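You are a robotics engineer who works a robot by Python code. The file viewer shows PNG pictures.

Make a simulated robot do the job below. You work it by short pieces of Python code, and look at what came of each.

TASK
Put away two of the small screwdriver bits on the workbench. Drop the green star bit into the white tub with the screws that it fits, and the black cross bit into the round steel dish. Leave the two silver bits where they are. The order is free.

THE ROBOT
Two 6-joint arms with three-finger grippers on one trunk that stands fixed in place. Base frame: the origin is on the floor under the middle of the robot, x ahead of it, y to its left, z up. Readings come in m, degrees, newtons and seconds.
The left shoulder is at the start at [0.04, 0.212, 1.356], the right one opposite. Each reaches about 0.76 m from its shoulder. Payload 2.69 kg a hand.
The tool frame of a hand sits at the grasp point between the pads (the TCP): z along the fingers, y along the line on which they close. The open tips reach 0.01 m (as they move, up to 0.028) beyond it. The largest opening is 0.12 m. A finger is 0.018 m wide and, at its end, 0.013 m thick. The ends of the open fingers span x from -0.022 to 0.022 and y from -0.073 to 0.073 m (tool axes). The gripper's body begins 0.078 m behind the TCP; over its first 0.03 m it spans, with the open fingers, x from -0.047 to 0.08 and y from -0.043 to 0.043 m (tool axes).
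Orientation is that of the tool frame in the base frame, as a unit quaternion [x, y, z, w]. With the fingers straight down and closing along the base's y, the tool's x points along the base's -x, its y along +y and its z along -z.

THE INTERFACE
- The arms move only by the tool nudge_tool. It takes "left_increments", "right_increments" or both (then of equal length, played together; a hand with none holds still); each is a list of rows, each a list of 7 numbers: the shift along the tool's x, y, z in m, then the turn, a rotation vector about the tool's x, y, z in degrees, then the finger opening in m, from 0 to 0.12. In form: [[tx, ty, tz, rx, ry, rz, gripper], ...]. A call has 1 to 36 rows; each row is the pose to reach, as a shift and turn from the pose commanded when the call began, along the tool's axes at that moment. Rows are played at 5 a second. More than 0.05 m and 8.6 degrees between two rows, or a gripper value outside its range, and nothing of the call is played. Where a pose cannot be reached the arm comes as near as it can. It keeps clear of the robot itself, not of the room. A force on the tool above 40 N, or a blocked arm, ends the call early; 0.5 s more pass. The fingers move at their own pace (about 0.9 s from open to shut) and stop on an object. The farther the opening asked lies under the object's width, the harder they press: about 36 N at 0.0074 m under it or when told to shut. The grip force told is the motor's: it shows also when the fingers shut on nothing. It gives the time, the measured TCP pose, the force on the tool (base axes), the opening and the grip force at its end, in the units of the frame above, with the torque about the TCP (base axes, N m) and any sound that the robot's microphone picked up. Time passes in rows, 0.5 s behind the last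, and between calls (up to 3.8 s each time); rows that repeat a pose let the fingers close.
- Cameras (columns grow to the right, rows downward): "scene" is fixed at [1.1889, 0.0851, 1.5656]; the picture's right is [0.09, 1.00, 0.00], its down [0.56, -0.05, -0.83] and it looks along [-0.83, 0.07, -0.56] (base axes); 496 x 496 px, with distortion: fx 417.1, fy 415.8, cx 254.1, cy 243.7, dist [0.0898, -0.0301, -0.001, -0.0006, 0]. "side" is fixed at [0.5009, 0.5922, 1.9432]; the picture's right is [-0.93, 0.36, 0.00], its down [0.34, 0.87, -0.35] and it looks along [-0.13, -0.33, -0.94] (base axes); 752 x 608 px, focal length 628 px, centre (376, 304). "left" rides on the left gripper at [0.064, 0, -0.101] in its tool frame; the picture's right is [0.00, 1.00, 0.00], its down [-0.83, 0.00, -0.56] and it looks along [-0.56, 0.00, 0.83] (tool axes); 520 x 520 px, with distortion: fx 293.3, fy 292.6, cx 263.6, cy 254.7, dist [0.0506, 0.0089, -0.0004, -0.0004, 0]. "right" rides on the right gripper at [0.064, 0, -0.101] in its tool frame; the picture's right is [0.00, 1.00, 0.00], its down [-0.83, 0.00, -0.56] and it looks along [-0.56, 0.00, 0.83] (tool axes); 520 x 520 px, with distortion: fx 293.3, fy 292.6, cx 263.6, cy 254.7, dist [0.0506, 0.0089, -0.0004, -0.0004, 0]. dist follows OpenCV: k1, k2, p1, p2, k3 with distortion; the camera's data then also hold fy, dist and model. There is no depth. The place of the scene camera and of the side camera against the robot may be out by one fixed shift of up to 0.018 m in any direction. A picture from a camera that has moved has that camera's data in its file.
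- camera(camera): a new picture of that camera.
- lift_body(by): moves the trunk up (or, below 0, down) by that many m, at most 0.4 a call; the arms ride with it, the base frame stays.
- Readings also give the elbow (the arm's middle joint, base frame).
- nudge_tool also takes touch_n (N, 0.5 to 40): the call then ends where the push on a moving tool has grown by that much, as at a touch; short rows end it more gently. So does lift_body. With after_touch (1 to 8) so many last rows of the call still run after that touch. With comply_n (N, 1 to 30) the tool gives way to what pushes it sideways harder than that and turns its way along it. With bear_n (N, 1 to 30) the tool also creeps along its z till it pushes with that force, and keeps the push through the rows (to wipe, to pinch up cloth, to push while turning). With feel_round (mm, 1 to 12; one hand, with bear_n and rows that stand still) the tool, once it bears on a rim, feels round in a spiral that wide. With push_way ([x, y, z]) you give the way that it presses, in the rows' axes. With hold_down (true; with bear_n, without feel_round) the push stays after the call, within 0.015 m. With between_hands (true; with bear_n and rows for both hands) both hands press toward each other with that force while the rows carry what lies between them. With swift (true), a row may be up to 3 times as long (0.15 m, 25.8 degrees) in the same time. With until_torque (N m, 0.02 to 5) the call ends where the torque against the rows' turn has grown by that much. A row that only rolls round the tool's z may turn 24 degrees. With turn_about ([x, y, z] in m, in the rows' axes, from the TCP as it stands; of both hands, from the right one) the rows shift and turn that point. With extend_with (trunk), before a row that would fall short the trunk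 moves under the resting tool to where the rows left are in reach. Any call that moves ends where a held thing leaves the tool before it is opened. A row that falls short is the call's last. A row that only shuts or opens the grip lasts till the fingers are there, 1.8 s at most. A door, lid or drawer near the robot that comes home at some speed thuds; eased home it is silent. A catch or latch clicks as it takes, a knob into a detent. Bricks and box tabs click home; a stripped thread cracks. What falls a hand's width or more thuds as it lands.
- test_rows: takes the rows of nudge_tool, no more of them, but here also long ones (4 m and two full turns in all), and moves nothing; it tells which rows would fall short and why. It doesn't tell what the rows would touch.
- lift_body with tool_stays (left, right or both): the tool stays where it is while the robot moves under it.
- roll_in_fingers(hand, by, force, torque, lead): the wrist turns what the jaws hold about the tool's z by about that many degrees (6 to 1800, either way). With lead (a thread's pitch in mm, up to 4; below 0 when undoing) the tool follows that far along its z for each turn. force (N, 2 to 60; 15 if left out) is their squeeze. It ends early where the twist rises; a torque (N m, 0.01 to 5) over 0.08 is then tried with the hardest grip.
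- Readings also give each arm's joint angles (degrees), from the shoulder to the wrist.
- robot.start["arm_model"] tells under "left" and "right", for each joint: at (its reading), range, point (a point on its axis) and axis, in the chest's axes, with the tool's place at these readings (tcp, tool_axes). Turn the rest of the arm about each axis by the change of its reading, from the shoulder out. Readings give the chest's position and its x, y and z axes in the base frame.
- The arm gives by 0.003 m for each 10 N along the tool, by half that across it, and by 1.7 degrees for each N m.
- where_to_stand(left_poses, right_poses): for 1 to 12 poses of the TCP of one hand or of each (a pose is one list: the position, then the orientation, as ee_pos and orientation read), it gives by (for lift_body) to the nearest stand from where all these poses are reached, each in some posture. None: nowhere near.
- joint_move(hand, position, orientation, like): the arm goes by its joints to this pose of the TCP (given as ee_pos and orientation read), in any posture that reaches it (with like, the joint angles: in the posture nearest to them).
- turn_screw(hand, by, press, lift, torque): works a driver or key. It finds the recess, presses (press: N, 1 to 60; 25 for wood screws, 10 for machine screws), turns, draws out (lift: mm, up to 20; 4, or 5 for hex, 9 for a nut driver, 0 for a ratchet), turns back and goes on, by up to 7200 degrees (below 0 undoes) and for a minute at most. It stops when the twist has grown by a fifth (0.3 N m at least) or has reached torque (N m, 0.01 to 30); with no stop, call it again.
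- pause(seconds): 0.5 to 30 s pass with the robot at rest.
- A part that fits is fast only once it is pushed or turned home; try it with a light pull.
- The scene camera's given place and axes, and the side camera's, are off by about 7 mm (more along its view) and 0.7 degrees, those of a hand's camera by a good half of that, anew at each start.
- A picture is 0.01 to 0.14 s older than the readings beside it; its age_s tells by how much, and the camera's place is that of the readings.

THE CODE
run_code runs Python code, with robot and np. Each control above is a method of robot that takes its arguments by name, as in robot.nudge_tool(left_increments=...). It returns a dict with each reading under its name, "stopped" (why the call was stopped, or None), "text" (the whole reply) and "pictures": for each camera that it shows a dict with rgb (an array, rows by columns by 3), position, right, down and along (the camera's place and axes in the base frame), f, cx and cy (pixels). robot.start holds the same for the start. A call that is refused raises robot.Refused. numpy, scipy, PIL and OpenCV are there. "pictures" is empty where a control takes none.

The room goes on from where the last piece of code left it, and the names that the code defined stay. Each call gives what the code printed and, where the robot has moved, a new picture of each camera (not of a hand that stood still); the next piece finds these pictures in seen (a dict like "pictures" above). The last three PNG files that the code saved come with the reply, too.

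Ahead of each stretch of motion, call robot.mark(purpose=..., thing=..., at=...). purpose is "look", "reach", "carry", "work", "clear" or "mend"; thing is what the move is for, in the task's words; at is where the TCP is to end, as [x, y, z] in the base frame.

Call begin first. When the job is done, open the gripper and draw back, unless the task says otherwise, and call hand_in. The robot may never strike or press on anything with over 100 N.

Request:
begin()

```text
The code runs in /workdir/runs/start0.
time: 0.0
left_ee_pos: [0.2322, 0.3482, 1.2618]
left_orientation: [-0.001, 1.0, 0.0, 0.001]
left_ft_force: [0.5, 0.7, -1.1]
left_ft_torque: [-0.02, 0.01, -0.02]
left_width: 0.12
left_finger_force: 0.1
left_joint angles: [17.7, 114.4, 0.0, 133.1, -60.3, 87.3, -141.5]
left_elbow: [0.0299, 0.4797, 1.4821]
right_ee_pos: [0.5534, -0.2114, 1.1364]
right_orientation: [0.0, 1.0, -0.001, -0.001]
right_ft_force: [-0.5, 0.6, 0.6]
right_ft_torque: [-0.02, -0.02, 0.01]
right_width: 0.1198
right_finger_force: 0.1
right_joint angles: [69.7, 0.0, 0.0, 45.4, 0.0, -115.2, 0.0]
right_elbow: [0.3244, -0.2116, 1.2805]
trunk travel left (down, up): [-0.483, 0.015]
chest position: [-0.0003, -0.0007, 1.3553]
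chest axes: [[1.0, 0.0, -0.0002], [0.0, 1.0, -0.0002], [0.0002, 0.0002, 1.0]]
at 0 s; pictures: scene, right, left, side
```

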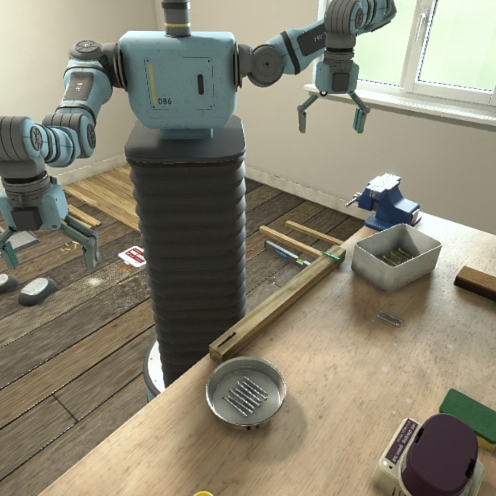

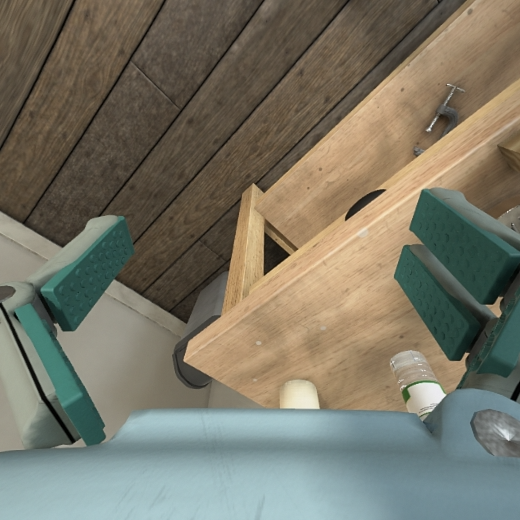

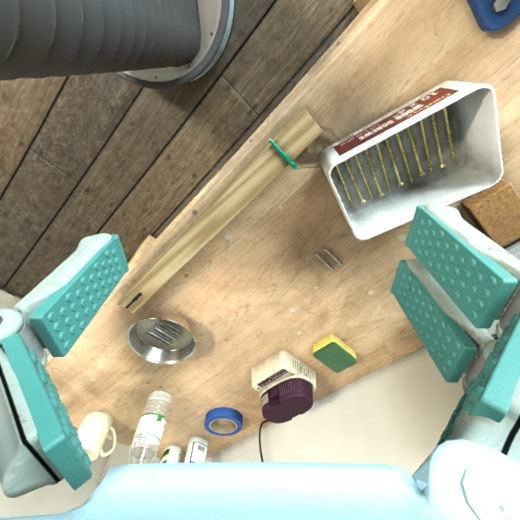

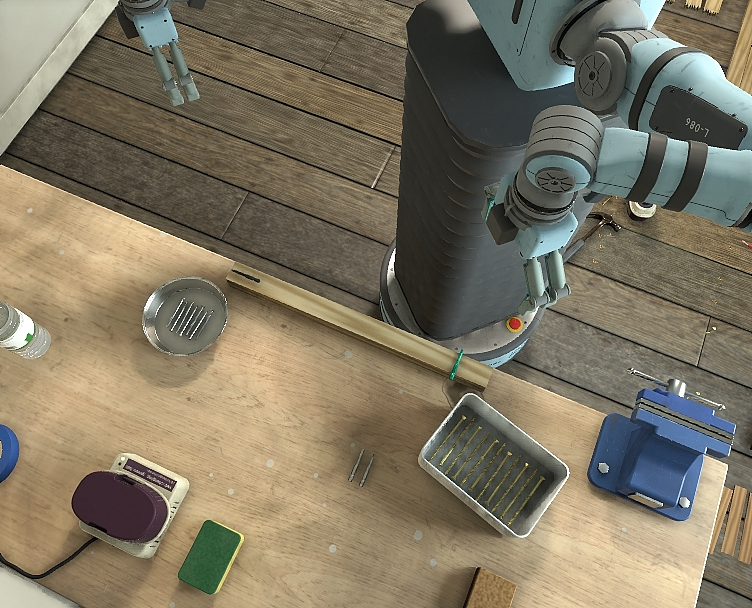

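```python
from PIL import Image
import cv2
S=robot.start
print(S.keys())
P=S['pictures']
for k,v in P.items():
    print(k,{a:(b if a!='rgb' else b.shape) for a,b in v.items()})
def crop(p,box,s,name):
    im=Image.fromarray(p['rgb'].astype(np.uint8)).crop(box)
    im=im.resize((im.width*s,im.height*s),Image.BICUBIC); im.save(name)
crop(P['side'],(410,320,590,550),5,'a.png')
crop(P['side'],(130,230,310,370),6,'b.png')
crop(P['left'],(230,60,520,290),4,'c.png')
print(S['arm_model'])
```

```text
dict_keys(['stopped', 'text', 'time', 'left_ee_pos', 'left_orientation', 'left_ft_force', 'left_ft_torque', 'left_width', 'left_finger_force', 'left_joint angles', 'left_elbow', 'right_ee_pos', 'right_orientation', 'right_ft_force', 'right_ft_torque', 'right_width', 'right_finger_force', 'right_joint angles', 'right_elbow', 'trunk travel left (down, up)', 'chest position', 'chest axes', 'pictures', 'arm_model'])
scene {'position': array([1.1889, 0.0851, 1.5656]), 'right': array([0.087 , 0.9962, 0.    ]), 'down': array([ 0.5572, -0.0486, -0.829 ]), 'along': array([-0.8258,  0.0721, -0.5593]), 'f': 417.1, 'cx': 254.1, 'cy': 243.7, 'fy': 415.8, 'dist': array([ 0.0898, -0.0301, -0.001 , -0.0006,  0.    ]), 'model': 'radial', 'age_s': 0.123, 'rgb': (496, 496, 3)}
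right {'position': array([ 0.4874, -0.2108,  1.238 ]), 'right': array([-5.e-03,  1.e+00, -3.e-04]), 'down': array([0.832 , 0.0044, 0.5548]), 'along': array([ 0.5548,  0.0026, -0.832 ]), 'f': 293.3, 'cx': 263.6, 'cy': 254.7, 'fy': 292.6, 'dist': array([ 0.0506,  0.0089, -0.0004, -0.0004,  0.    ]), 'model': 'radial', 'age_s': 0.122, 'rgb': (520, 520, 3)}
left {'position': array([0.1668, 0.3488, 1.3616]), 'right': array([0.0039, 1.    , 0.0029]), 'down': array([ 0.8319, -0.0049,  0.5548]), 'along': array([ 5.548e-01,  2.000e-04, -8.320e-01]), 'f': 293.3, 'cx': 263.6, 'cy': 254.7, 'fy': 292.6, 'dist': array([ 0.0506,  0.0089, -0.0004, -0.0004,  0.    ]), 'model': 'radial', 'age_s': 0.112, 'rgb': (520, 520, 3)}
side {'position': array([0.5009, 0.5922, 1.9432]), 'right': array([-0.9338,  0.3578,  0.    ]), 'down': array([ 0.335 ,  0.8743, -0.3513]), 'along': array([-0.1257, -0.3281, -0.9363]), 'f': 628.1, 'cx': 376.0, 'cy': 304.0, 'age_s': 0.1, 'rgb': (608, 752, 3)}
{'left': {'at': [17.67, 114.36, 0.0, 133.07, -60.34, 87.32, -141.48], 'range': [[-66.0, 170.0], [-23.0, 147.0], [0.0, 0.0], [2.0, 144.0], [-164.0, 164.0], [-115.0, 115.0], [-172.0, 172.0]], 'point': [[0.0398, 0.1472, 0.0001], [0.0398, 0.2119, 0.0001], [0.0288, 0.292, 0.0347], [0.0295, 0.4789, 0.1238], [0.1047, 0.4498, 0.1339], [0.2317, 0.3487, 0.1264], [0.2317, 0.3487, 0.0714]], 'axis': [[0.0, -1.0, -0.0002], [0.9528, 0.0, 0.3037], [0.0, 0.0, 0.0], [0.2767, 0.4126, -0.8679], [-0.7815, 0.6221, 0.0466], [0.6228, 0.7824, 0.0002], [-0.0002, -0.0001, 1.0]], 'slides': [False, False, False, False, False, False, False], 'tcp': [0.2317, 0.3487, -0.094], 'tool_axes': [[-1.0, 0.0, -0.0002], [0.0, 1.0, 0.0001], [0.0002, 0.0001, -1.0]]}, 'right': {'at': [69.71, 0.0, 0.0, 45.41, -0.02, -115.17, -0.03], 'range': [[-66.0, 170.0],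 [-23.0, 147.0], [0.0, 0.0], [2.0, 144.0], [-164.0, 164.0], [-115.0, 115.0], [-172.0, 172.0]], 'point': [[0.0398, -0.1476, 0.0001], [0.0398, -0.2123, 0.0001], [0.1223, -0.2123, -0.0304], [0.3243, -0.2122, -0.0755], [0.4053, -0.2122, -0.0682], [0.5524, -0.2122, 0.0008], [0.5523, -0.2123, -0.0542]], 'axis': [[0.0, -1.0, -0.0002], [-0.3466, 0.0001, -0.938], [0.0, 0.0, 0.0], [0.0001, -1.0, -0.0002], [0.9054, 0.0, 0.4247], [-0.0001, -1.0, 0.0001], [-0.0006, -0.0001, -1.0]], 'slides': [False, False, False, False, False, False, False], 'tcp': [0.5522, -0.2123, -0.2196], 'tool_axes': [[-1.0, -0.0004, 0.0006], [-0.0004, 1.0, -0.0001], [-0.0006, -0.0001, -1.0]]}}
at 0 s; pictures: a.png, b.png, c.png
```

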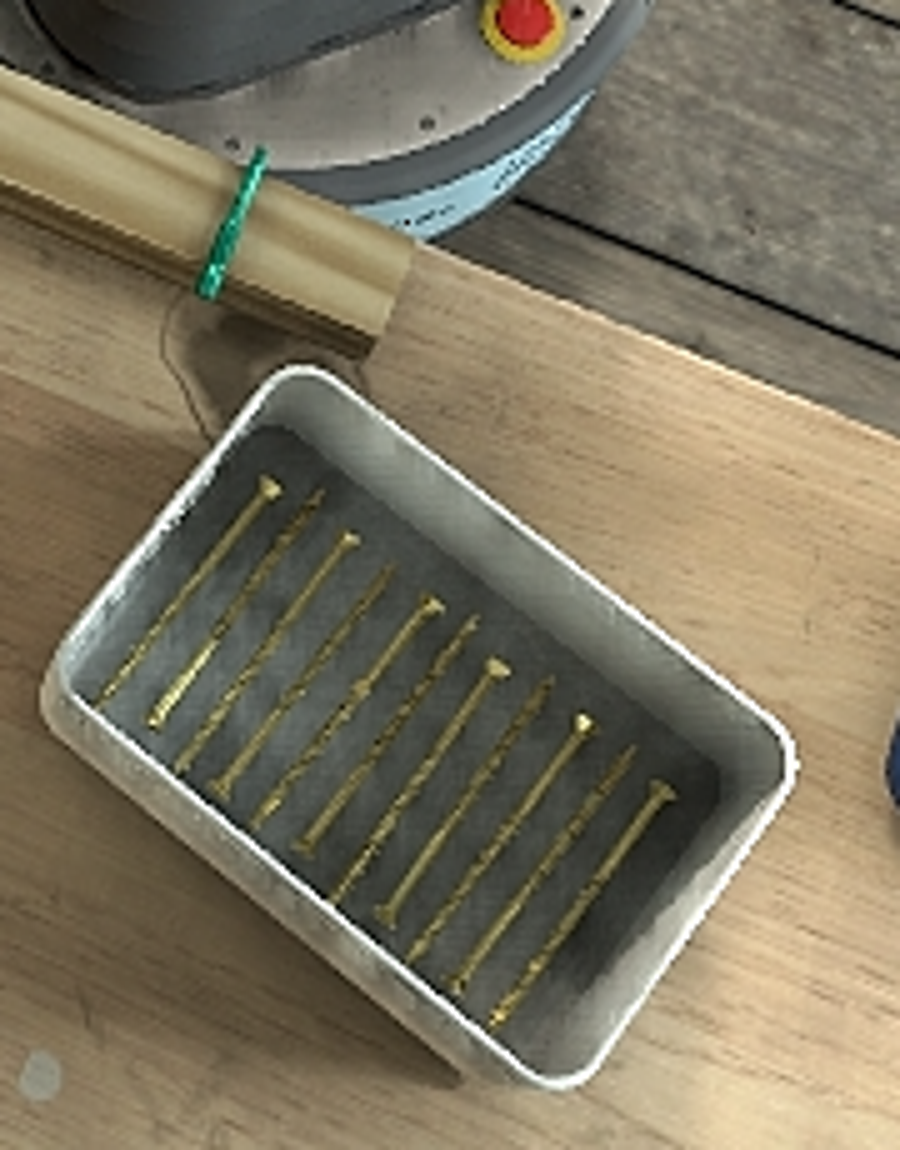

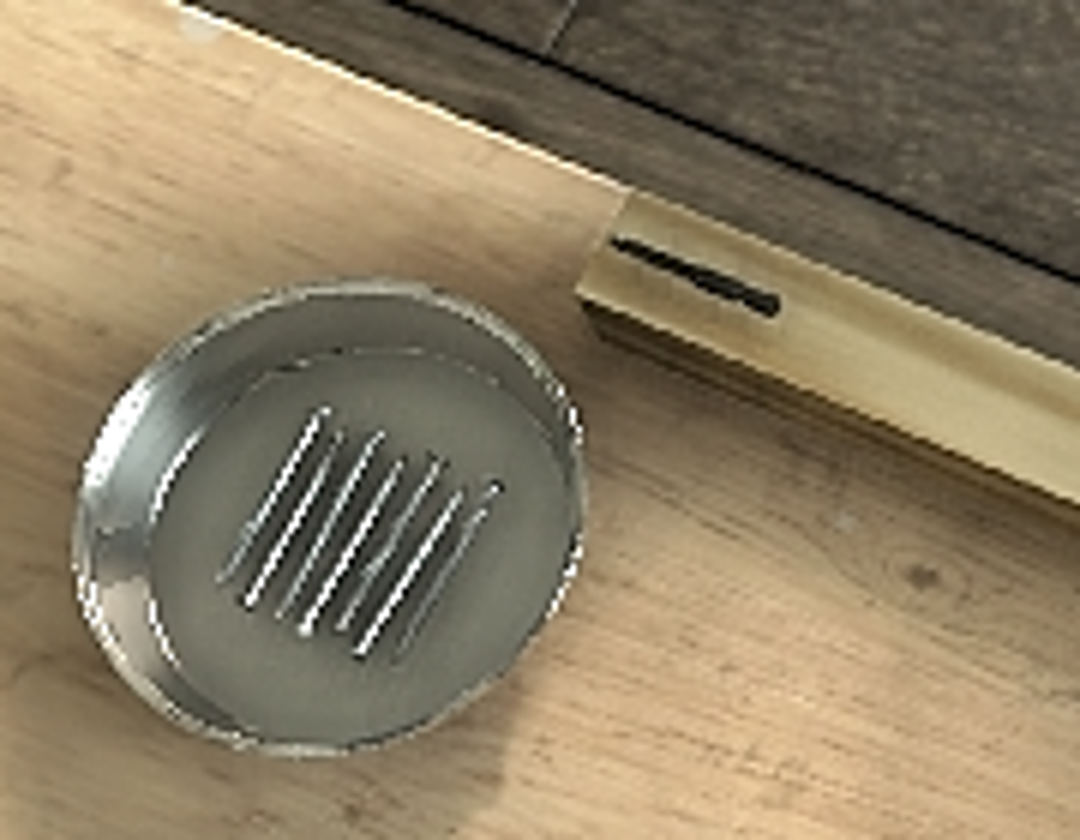

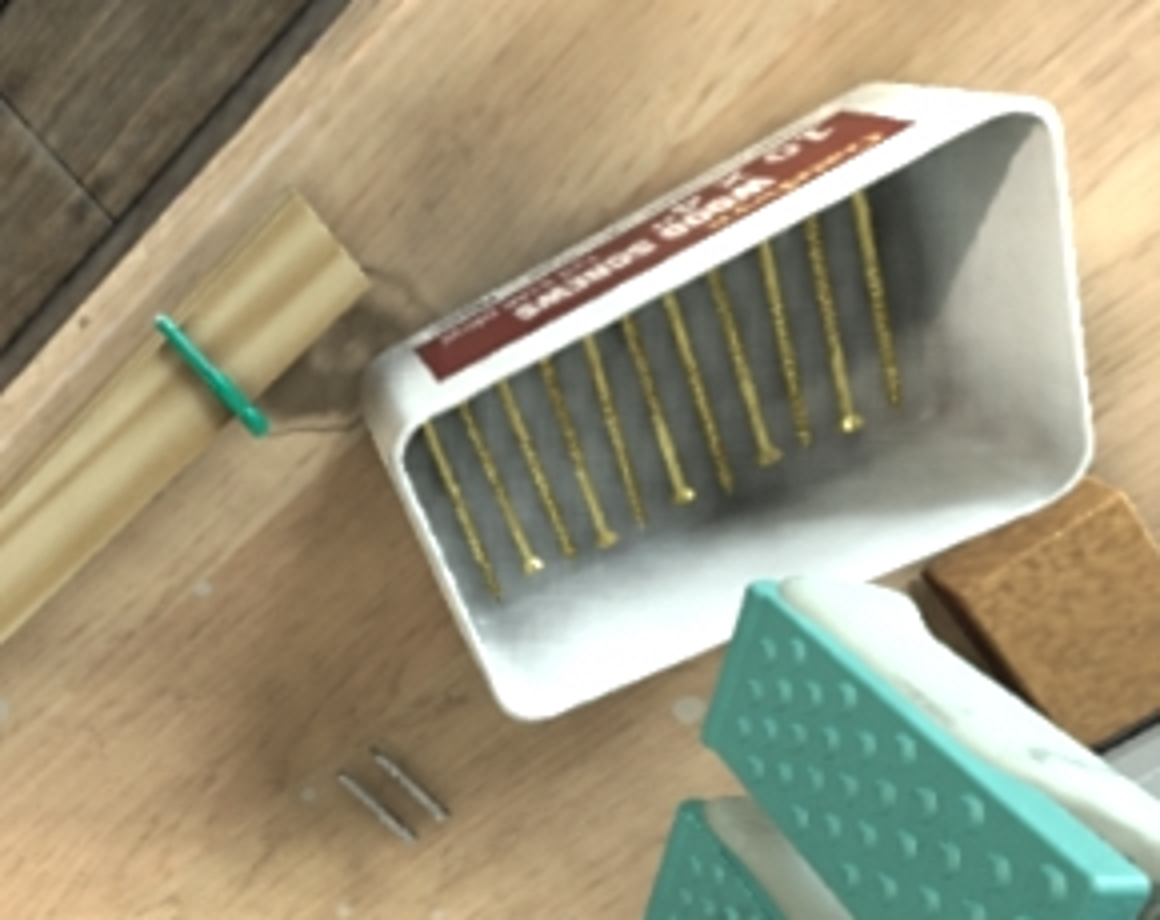

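```python
def crop(p,box,s,name,grid=10):
    from PIL import ImageDraw
    im=Image.fromarray(p['rgb'].astype(np.uint8)).crop(box)
    im=im.resize((im.width*s,im.height*s),Image.BICUBIC)
    d=ImageDraw.Draw(im)
    if grid:
        for x in range((box[0]//grid+1)*grid,box[2],grid):
            X=(x-box[0]+0.5)*s; d.line([(X,0),(X,8)],fill=(255,0,0)); d.text((X+2,8),str(x),fill=(255,0,0))
        for y in range((box[1]//grid+1)*grid,box[3],grid):
            Y=(y-box[1]+0.5)*s; d.line([(0,Y),(8,Y)],fill=(255,0,0)); d.text((10,Y-4),str(y),fill=(255,0,0))
    if name: im.save(name)
    return im
def sheet(ims,name):
    W=sum(i.width for i in ims);H=max(i.height for i in ims)
    o=Image.new('RGB',(W,H));x=0
    for i in ims:o.paste(i,(x,0));x+=i.width
    o.save(name)
sheet([crop(P['side'],(435,335,505,405),8,None),crop(P['scene'],(300,220,370,290),8,None),crop(P['left'],(260,105,330,175),8,None)],'a.png')
sheet([crop(P['side'],(210,240,280,310),8,None),crop(P['scene'],(190,310,260,380),8,None),crop(P['left'],(100,260,170,330),8,None)],'b.png')
crop(P['scene'],(180,160,496,440),4,'c.png',20)
```

```text
at 0 s; pictures: a.png, b.png, c.png
```

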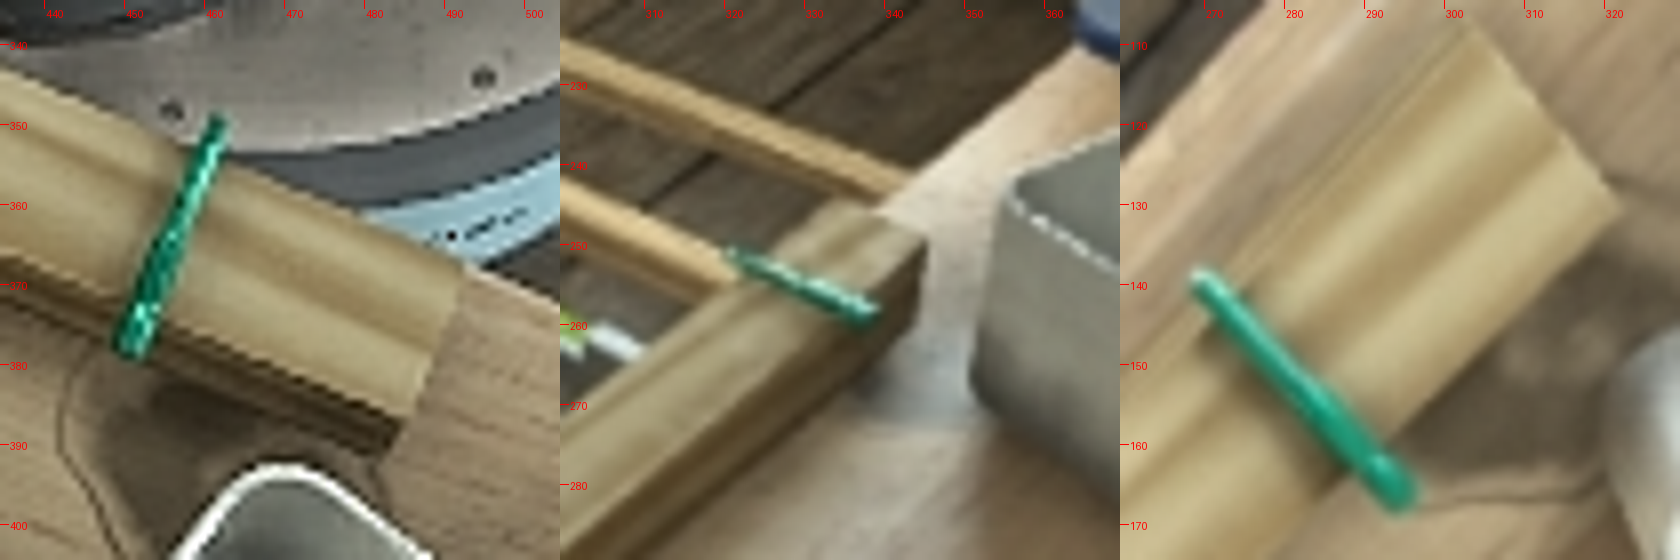

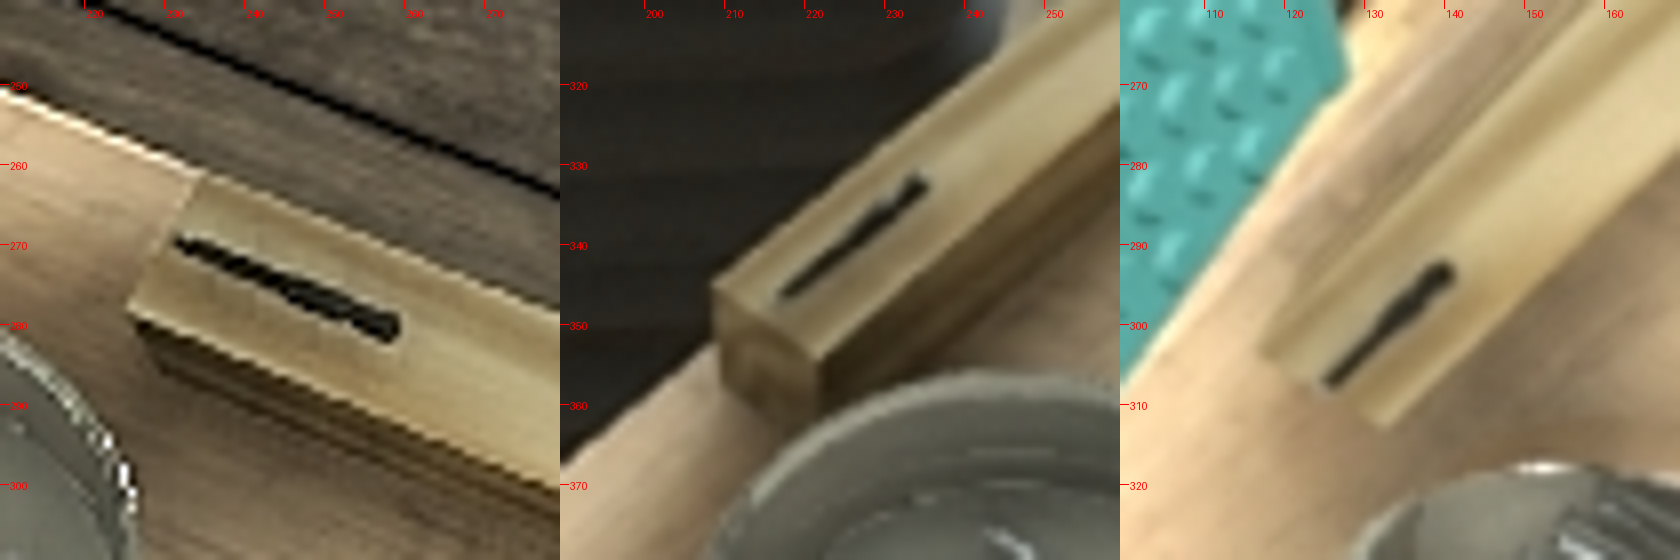

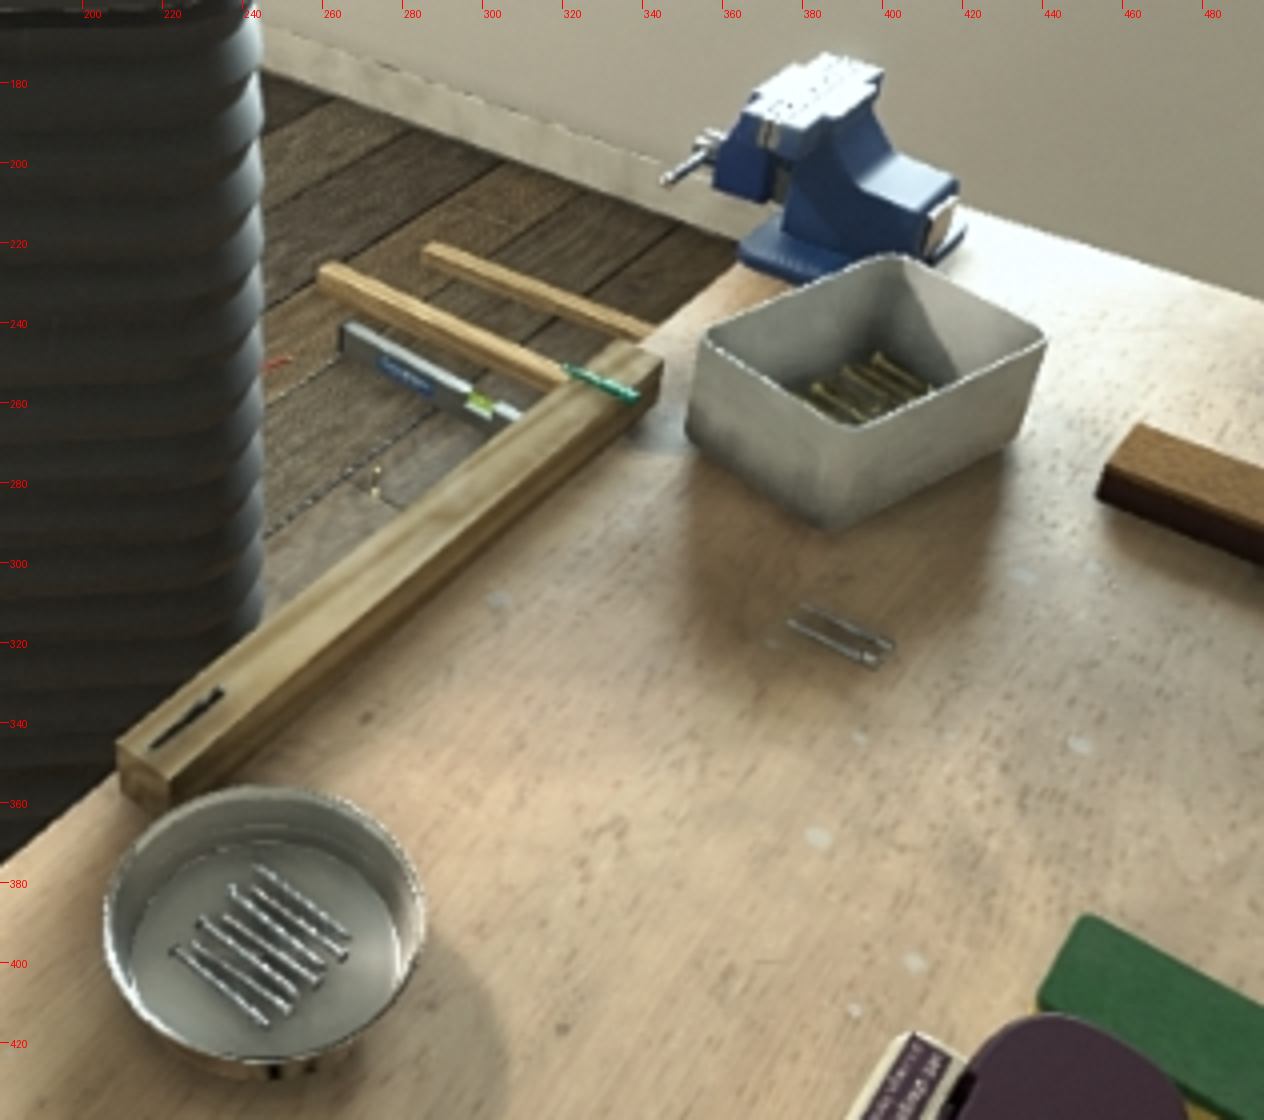

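```python
from scipy.spatial.transform import Rotation as Rot
from scipy.optimize import least_squares
np.set_printoptions(precision=4,suppress=True,linewidth=160)
def Kd(p):
    return np.array([[p['f'],0,p['cx']],[0,p.get('fy',p['f']),p['cy']],[0,0,1.]]),np.array(p.get('dist',np.zeros(5)),float)
def Rc(p): return np.stack([p['right'],p['down'],p['along']],1)
def ray(p,uv):
    K,d=Kd(p); n=cv2.undistortPoints(np.array([[uv]],float),K,d)[0,0]
    v=Rc(p)@np.array([n[0],n[1],1]); return np.array(p['position']),v/np.linalg.norm(v)
def proj(p,X):
    K,d=Kd(p); Xc=(np.atleast_2d(X)-p['position'])@Rc(p)
    return cv2.projectPoints(Xc.astype(float),np.zeros(3),np.zeros(3),K,d)[0][:,0]
def tri(obs):
    A=np.zeros((3,3));b=np.zeros(3)
    for p,uv in obs:
        o,v=ray(p,uv);M=np.eye(3)-np.outer(v,v);A+=M;b+=M@o
    X=np.linalg.solve(A,b)
    return X,[np.round(proj(p,X)[0]-uv,1) for p,uv in obs]
def onz(p,uv,z):
    o,v=ray(p,uv);return o+v*(z-o[2])/v[2]
pts={
'gtip':dict(side=(461.75,349),scene=(320.1,251),left=(269.1,138.75)),
'gtail':dict(side=(450.75,379.25),scene=(339,259.25),left=(295.75,167.4)),
'btip':dict(side=(231.25,269.6),scene=(217,346.75),left=(125.4,307.75)),
'btail':dict(side=(259.75,280.9),scene=(235.1,332),left=(140.75,292.9)),
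'c1':dict(side=(493,368),scene=(334.25,244.25),left=(303,106.6)),
'c2':dict(side=(485.75,387),scene=(345.5,249.5),left=(322.25,130.4)),
'c3':dict(side=(234.5,261.4),scene=(208.5,345.1),left=(116.75,303.25)),
'c4':dict(side=(225.4,278),scene=(222,354.75),left=(132.6,313.25)),
'spot1':dict(side=(347.5,354.5),scene=(303.7,309.5),left=(228,237)),
'spot2':dict(side=(417.7,534.7),scene=(435,303.3),left=(401.3,237)),
}
for k,o in pts.items():
    print(k,*tri([(P[c],uv) for c,uv in o.items()]))
    print('    side+scene',tri([(P[c],o[c]) for c in ['side','scene']])[0],'left+scene',tri([(P[c],o[c]) for c in ['left','scene']])[0],'left+side',tri([(P[c],o[c]) for c in ['left','side']])[0])
crop(P['side'],(200,330,500,600),4,'a.png',20)
crop(P['left'],(100,190,420,400),4,'b.png',20)
sheet([crop(P['side'],(480,190,590,320),6,None),crop(P['scene'],(280,30,390,160),6,None)],'c.png')
```

```text
gtip [0.2597 0.3553 0.9033] [array([-4.2, -0.1]), array([ 2. , -0.8]), array([-1.8, -4.8])]
    side+scene [0.2497 0.3542 0.8929] left+scene [0.265  0.3532 0.9043] left+side [0.2598 0.3602 0.926 ]
gtail [0.3004 0.3973 0.9038] [array([-5.3,  0.2]), array([ 1.9, -1.4]), array([-1.2, -5.3])]
    side+scene [0.2889 0.3971 0.8905] left+scene [0.307  0.395  0.9046] left+side [0.2989 0.4008 0.9276]
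btip [0.5882 0.0669 0.9102] [array([-5.2, -2.9]), array([ 2.8, -1.4]), array([ 0.9, -3.7])]
    side+scene [0.5807 0.064  0.8951] left+scene [0.5953 0.0627 0.9134] left+side [0.5791 0.08   0.929 ]
btail [0.5484 0.1061 0.909 ] [array([-6. , -2.5]), array([ 2.7, -1.7]), array([ 0.7, -4.3])]
    side+scene [0.5392 0.1032 0.8922] left+scene [0.5568 0.1017 0.9121] left+side [0.5387 0.1198 0.9316]
c1 [0.2204 0.4041 0.8959] [array([-3.5, -0.2]), array([ 1.4, -0.6]), array([-0.8, -4.4])]
    side+scene [0.212  0.404  0.8876] left+scene [0.2248 0.4021 0.8972] left+side [0.2215 0.4065 0.9123]
c2 [0.2489 0.431  0.8983] [array([-4.8,  0.8]), array([ 2.3, -1.3]), array([-2.7, -5.7])]
    side+scene [0.2371 0.43   0.8852] left+scene [0.255  0.4294 0.8989] left+side [0.2494 0.4338 0.9242]
c3 [0.5788 0.0503 0.9061] [array([-5.5, -3.3]), array([ 3.3, -1.2]), array([ 0.8, -3.9])]
    side+scene [0.5706 0.0468 0.8901] left+scene [0.5862 0.0457 0.9096] left+side [0.5693 0.0652 0.9264]
c4 [0.6051 0.0766 0.9067] [array([-6.5, -2.8]), array([ 2.8, -2.2]), array([ 1.2, -4.5])]
    side+scene [0.5962 0.0733 0.8878] left+scene [0.6142 0.072  0.9105] left+side [0.5931 0.0915 0.93  ]
spot1 [0.4461 0.2789 0.8647] [array([-5.7, -1.9]), array([ 3.1, -1.3]), array([-0.7, -4.5])]
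    side+scene [0.4351 0.2777 0.848 ] left+scene [0.4535 0.2749 0.8669] left+side [0.4402 0.2877 0.8889]
spot2 [0.4452 0.606  0.8667] [array([-6.3,  0.3]), array([ 3.8, -3.1]), array([-3.2, -5.4])]
    side+scene [0.4336 0.6085 0.8452] left+scene [0.4524 0.6031 0.8681] left+side [0.4399 0.6053 0.8917]
at 0 s; pictures: a.png, b.png, c.png
```

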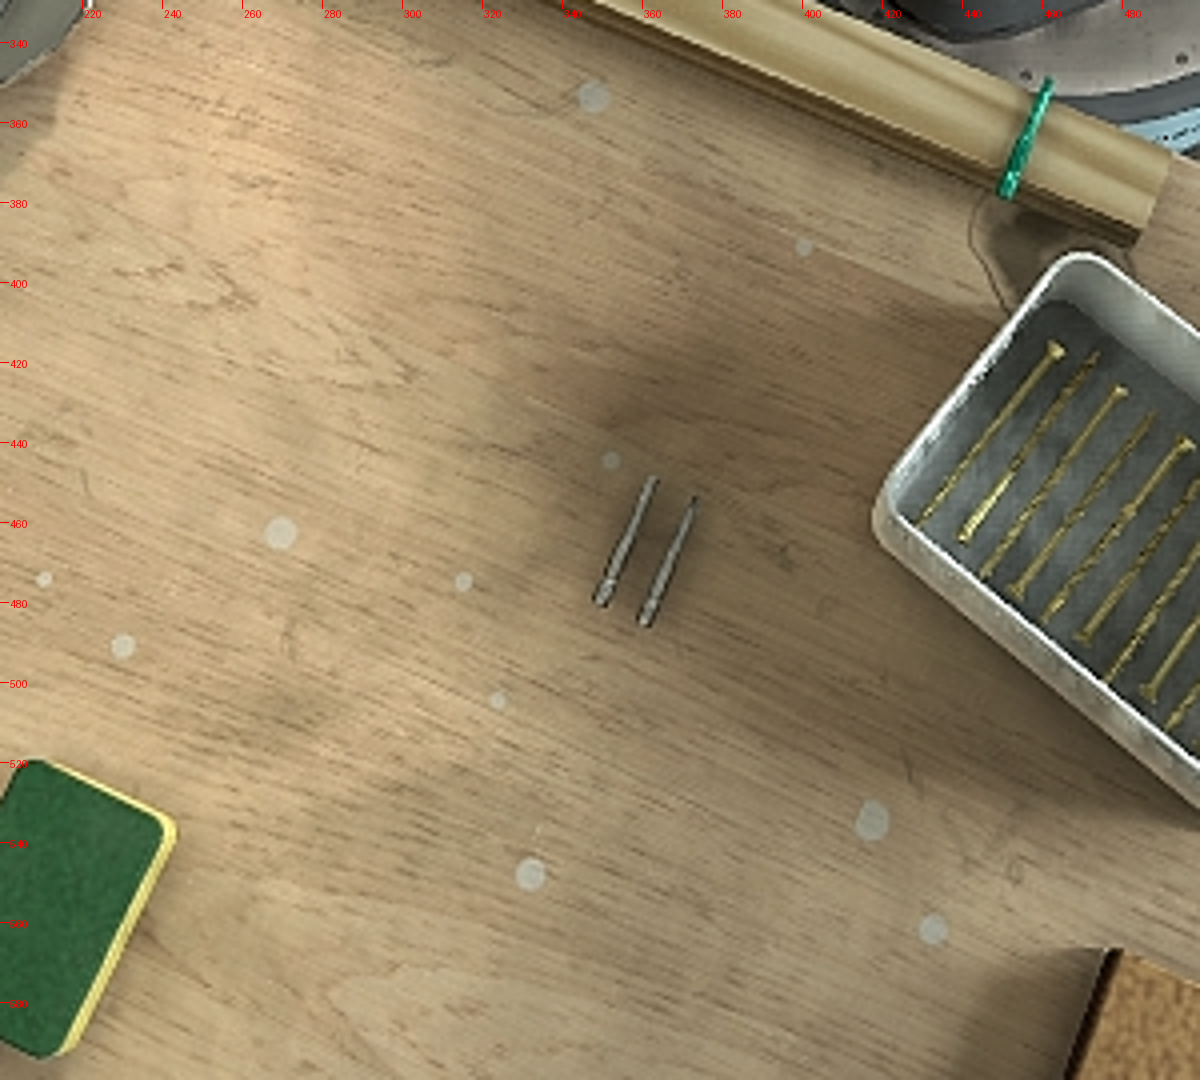

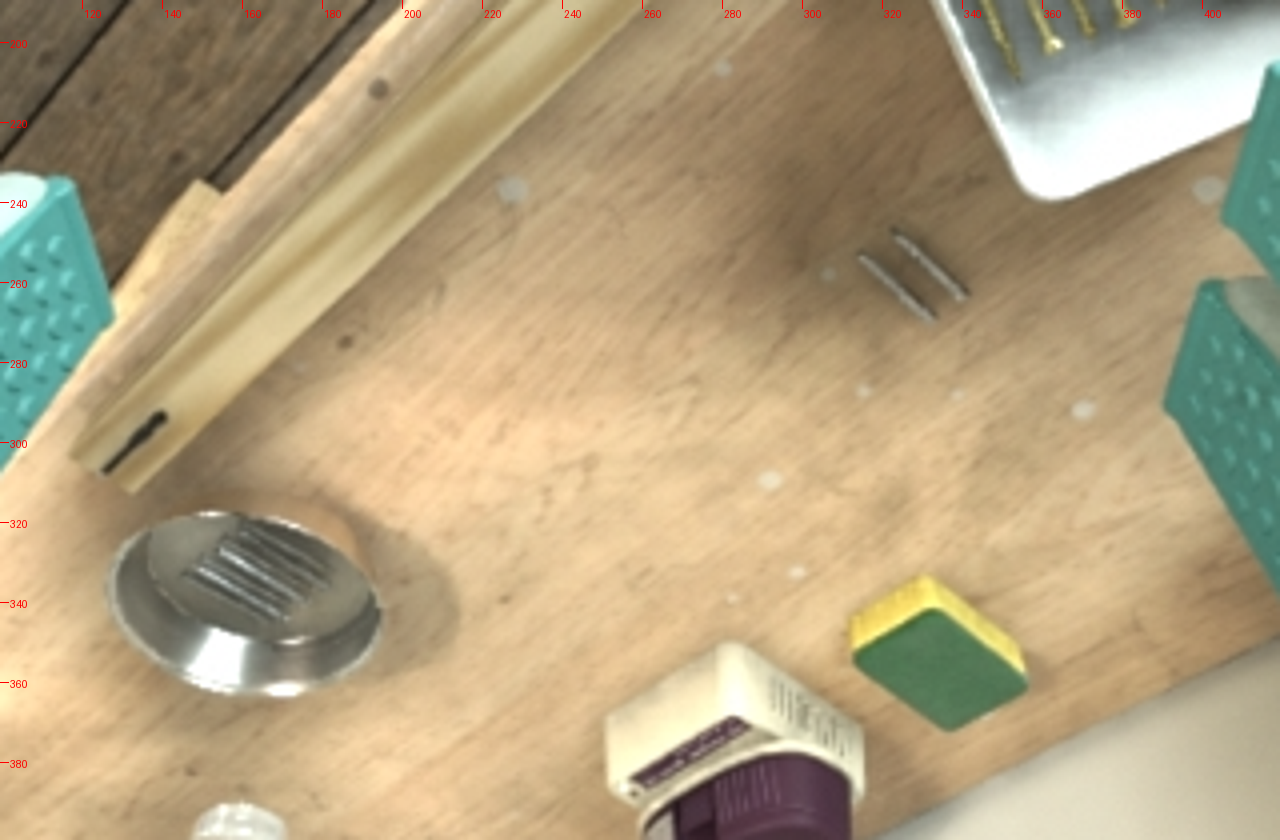

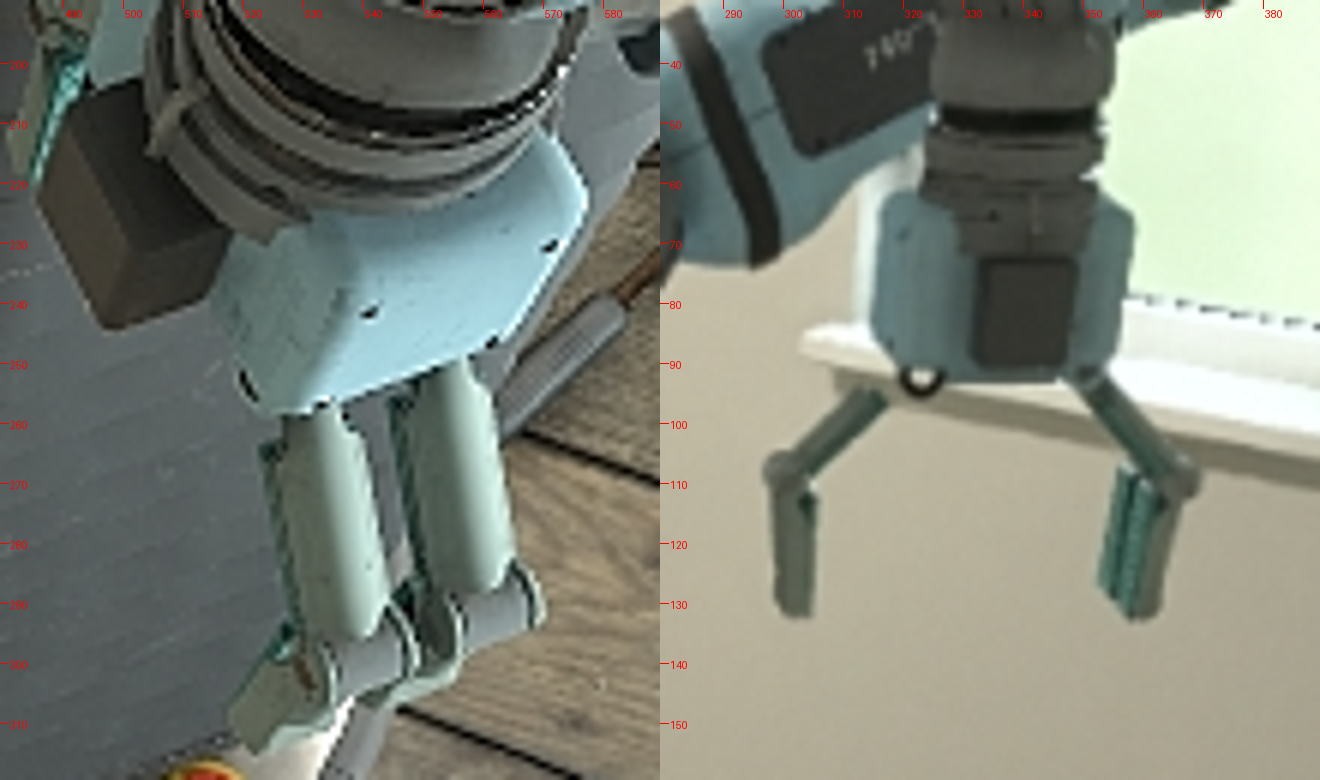

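```python
pts.update({
'spot1':dict(side=(347.75,353.75),scene=(303.75,309.5),left=(227.75,237)),
'spot2':dict(side=(417.25,534.5),scene=(435,303.25),left=(401.5,236.75)),
's3':dict(side=(400.5,391.25),left=(280,206.5)),
's4':dict(side=(352.25,444.75),left=(306.5,258),scene=(372.5,320.25)),
's5':dict(side=(269.5,462.75),left=(292,309.75),scene=(384,368.75)),
's6':dict(side=(315.25,474.75),left=(315.5,287.25),scene=(394.5,344)),
's7':dict(side=(210.5,474.25),left=(282.75,339),scene=(393,412)),
's8':dict(side=(230.25,491),left=(298.75,332.75),scene=(408,400)),
's9':dict(side=(323.75,504.5),left=(339,288.25)),
's10':dict(side=(332,548),left=(370.5,292),scene=(449.5,345.75)),
's11':dict(side=(432.5,561.75),scene=(452.5,301.25)),
})
# views: name -> (picture, mount)
views={'side':(P['side'],'side'),'scene':(P['scene'],'scene'),'left':(P['left'],'left')}
mounts=['side','scene','left']
def corr(p,c):
    q=dict(p);R=Rc(p);U,_,Vt=np.linalg.svd(R);R=U@Vt
    R2=R@Rot.from_rotvec(c[3:]).as_matrix()
    q['position']=np.array(p['position'])+R@c[:3];q['right'],q['down'],q['along']=R2.T;return q
def BA(extra=None,sig=0.5):
    names=list(pts)
    X0=np.array([tri([(views[c][0],uv) for c,uv in pts[k].items()])[0] for k in names])
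    def un(x):
        C={m:x[6*i:6*i+6] for i,m in enumerate(mounts)}
        V={v:corr(p,C[m]) for v,(p,m) in views.items()}
        return C,V,dict(zip(names,x[20:].reshape(-1,3)))
    def f(x):
        C,V,X=un(x);r=[]
        for v in V:
            ks=[k for k in names if v in pts[k]]
            if ks: r+=list(((proj(V[v],np.array([X[k] for k in ks]))-np.array([pts[k][v] for k in ks]))/sig).ravel())
        for k in names:
            if k[0]=='s': r.append((X[k][2]-x[18])/0.0003)
            if k[0]=='c': r.append((X[k][2]-x[19])/0.0003)
        for m in mounts:
            sp,sr=(0.003,0.35) if m=='left' else (0.011,0.6)
            r+=list(C[m][:3]/sp)+list(np.degrees(C[m][3:])/sr)
        if extra: r+=extra(C,V,X)
        return np.array(r)
    s=least_squares(f,np.r_[np.zeros(18),0.87,0.9,X0.ravel()])
    C,V,X=un(s.x);cov=np.linalg.inv(s.jac.T@s.jac);sd=np.sqrt(np.diag(cov))
    print('cost',s.cost,len(s.fun),'table',s.x[18],'batten',s.x[19],sd[18:20])
    for m in mounts: print(m,C[m][:3],np.degrees(C[m][3:]))
    for i,k in enumerate(names): print(k,X[k],sd[20+3*i:23+3*i],{v:tuple(np.round(proj(V[v],X[k])[0]-uv,1).tolist()) for v,uv in pts[k].items()})
    return C,V,X
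C,V,X=BA()
for a,b in [('gtip','gtail'),('btip','btail'),('c1','c2'),('c3','c4'),('c1','c3')]:
    d=X[b]-X[a];print(a,b,np.linalg.norm(d),np.degrees(np.arctan2(d[1],d[0])))
tp=np.array(S['left_ee_pos'])
for c in ['scene','side']:
    for Q in (P,V): print(c,proj(Q[c],tp+np.array([[0,-.0665,-.01],[0.013,.0665,-.01],[-0.013,.0665,-.01]])).ravel(), proj(Q[c],np.array(S['right_ee_pos'])+np.array([[0,-.0665,-.01],[0.013,.0665,-.01],[-0.013,.0665,-.01]])).ravel())
sheet([crop(P['side'],(110,0,220,130),6,None),crop(P['scene'],(0,170,110,300),6,None)],'c.png')
crop(P['left'],(0,180,520,520),3,'a.png',20)
```

```text
cost 18.45801981807013 141 table 0.8842720557200975 batten 0.920742165966578 [0.0062 0.006 ]
side [-0.0078 -0.0061 -0.0088] [0.1892 0.0646 0.2149]
scene [ 0.0033 -0.0118  0.0018] [ 0.366   0.0995 -0.6025]
left [ 0.0001 -0.0007  0.0012] [ 0.222  -0.3378 -0.2376]
gtip [0.2597 0.3537 0.926 ] [0.0032 0.0033 0.0061] {'side': (0.5, 0.3), 'scene': (0.3, 0.1), 'left': (-0.5, 0.2)}
gtail [0.2992 0.3944 0.9256] [0.0032 0.0033 0.006 ] {'side': (-0.3, 0.0), 'scene': (-0.3, -0.2), 'left': (0.3, -0.2)}
btip [0.5834 0.0689 0.9247] [0.0045 0.0044 0.006 ] {'side': (0.5, 0.1), 'scene': (-0.2, 0.3), 'left': (-0.1, 0.5)}
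btail [0.5436 0.1078 0.9242] [0.0042 0.0042 0.006 ] {'side': (-0.1, 0.2), 'scene': (-0.0, -0.1), 'left': (-0.2, -0.1)}
c1 [0.2216 0.4004 0.9206] [0.0033 0.0033 0.006 ] {'side': (0.6, -1.0), 'scene': (-0.6, 0.1), 'left': (0.8, 0.7)}
c2 [0.2495 0.4275 0.9208] [0.0032 0.0034 0.006 ] {'side': (-0.4, 0.5), 'scene': (0.3, 0.0), 'left': (-0.4, -0.5)}
c3 [0.574  0.0526 0.9207] [0.0045 0.0045 0.006 ] {'side': (0.2, -0.2), 'scene': (0.4, 0.3), 'left': (-0.2, 0.2)}
c4 [0.5998 0.0783 0.9208] [0.0046 0.0044 0.006 ] {'side': (-0.5, 0.2), 'scene': (-0.3, -0.4), 'left': (0.3, -0.5)}
spot1 [0.4418 0.2784 0.8842] [0.0036 0.0035 0.0062] {'side': (-0.2, -0.1), 'scene': (0.4, -0.3), 'left': (-0.2, -0.0)}
spot2 [0.4418 0.6001 0.8843] [0.0038 0.0043 0.0062] {'side': (0.1, -0.1), 'scene': (0.2, 0.3), 'left': (-0.1, -0.1)}
s3 [0.38   0.3748 0.8843] [0.0034 0.0034 0.0062] {'side': (-0.1, 0.0), 'left': (0.0, -0.1)}
s4 [0.4895 0.43   0.8843] [0.0038 0.0036 0.0062] {'side': (-0.0, -0.1), 'left': (0.2, 0.0), 'scene': (-0.1, 0.1)}
s5 [0.628  0.4081 0.8843] [0.0046 0.0038 0.0062] {'side': (-0.0, 0.0), 'left': (0.0, -0.1), 'scene': (-0.0, 0.1)}
s6 [0.5636 0.454  0.8843] [0.0042 0.0038 0.0062] {'side': (-0.0, 0.1), 'left': (-0.0, -0.0), 'scene': (-0.1, -0.1)}
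s7 [0.7245 0.3905 0.8842] [0.0053 0.0039 0.0062] {'side': (-0.0, -0.0), 'left': (-0.0, 0.2), 'scene': (0.1, -0.1)}
s8 [0.7017 0.4277 0.8843] [0.0052 0.0039 0.0062] {'side': (-0.1, -0.1), 'left': (0.1, -0.1), 'scene': (-0.0, 0.0)}
s9 [0.566  0.5031 0.8843] [0.0043 0.0039 0.0062] {'side': (-0.0, 0.0), 'left': (-0.0, -0.0)}
s10 [0.5757 0.5699 0.8843] [0.0044 0.0042 0.0062] {'side': (0.0, 0.0), 'left': (-0.1, -0.1), 'scene': (0.1, 0.1)}
s11 [0.4352 0.6461 0.8842] [0.0038 0.0045 0.0062] {'side': (-0.1, 0.0), 'scene': (0.0, -0.3)}
gtip gtail 0.056735223147976126 45.767725079972806
btip btail 0.055636228805527384 135.63986549131332
c1 c2 0.03892943196253148 44.2116340751224
c3 c4 0.03647999777820533 44.86890846975874
c1 c3 0.4951250915158781 -44.62149275831038
scene [302.4442 122.7145 360.3598 122.4139 357.1332 118.9022] [ 14.3249 259.4095  93.0085 259.7449  96.3664 251.3114]
scene [301.4423 131.0464 359.2535 131.4228 356.0916 127.7854] [ 10.306  266.4326  89.4516 267.4762  93.02   258.8477]
side [488.1545 208.8669 525.2168 305.7377 545.1382 298.3472] [159.1328  29.4458 171.6001  92.8912 187.4914  88.1182]
side [491.9702 216.4318 529.2995 312.3229 548.9229 304.9244] [164.076   38.4893 176.8879 101.4757 192.6014  96.6814]
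at 0 s; pictures: c.png, a.png
```

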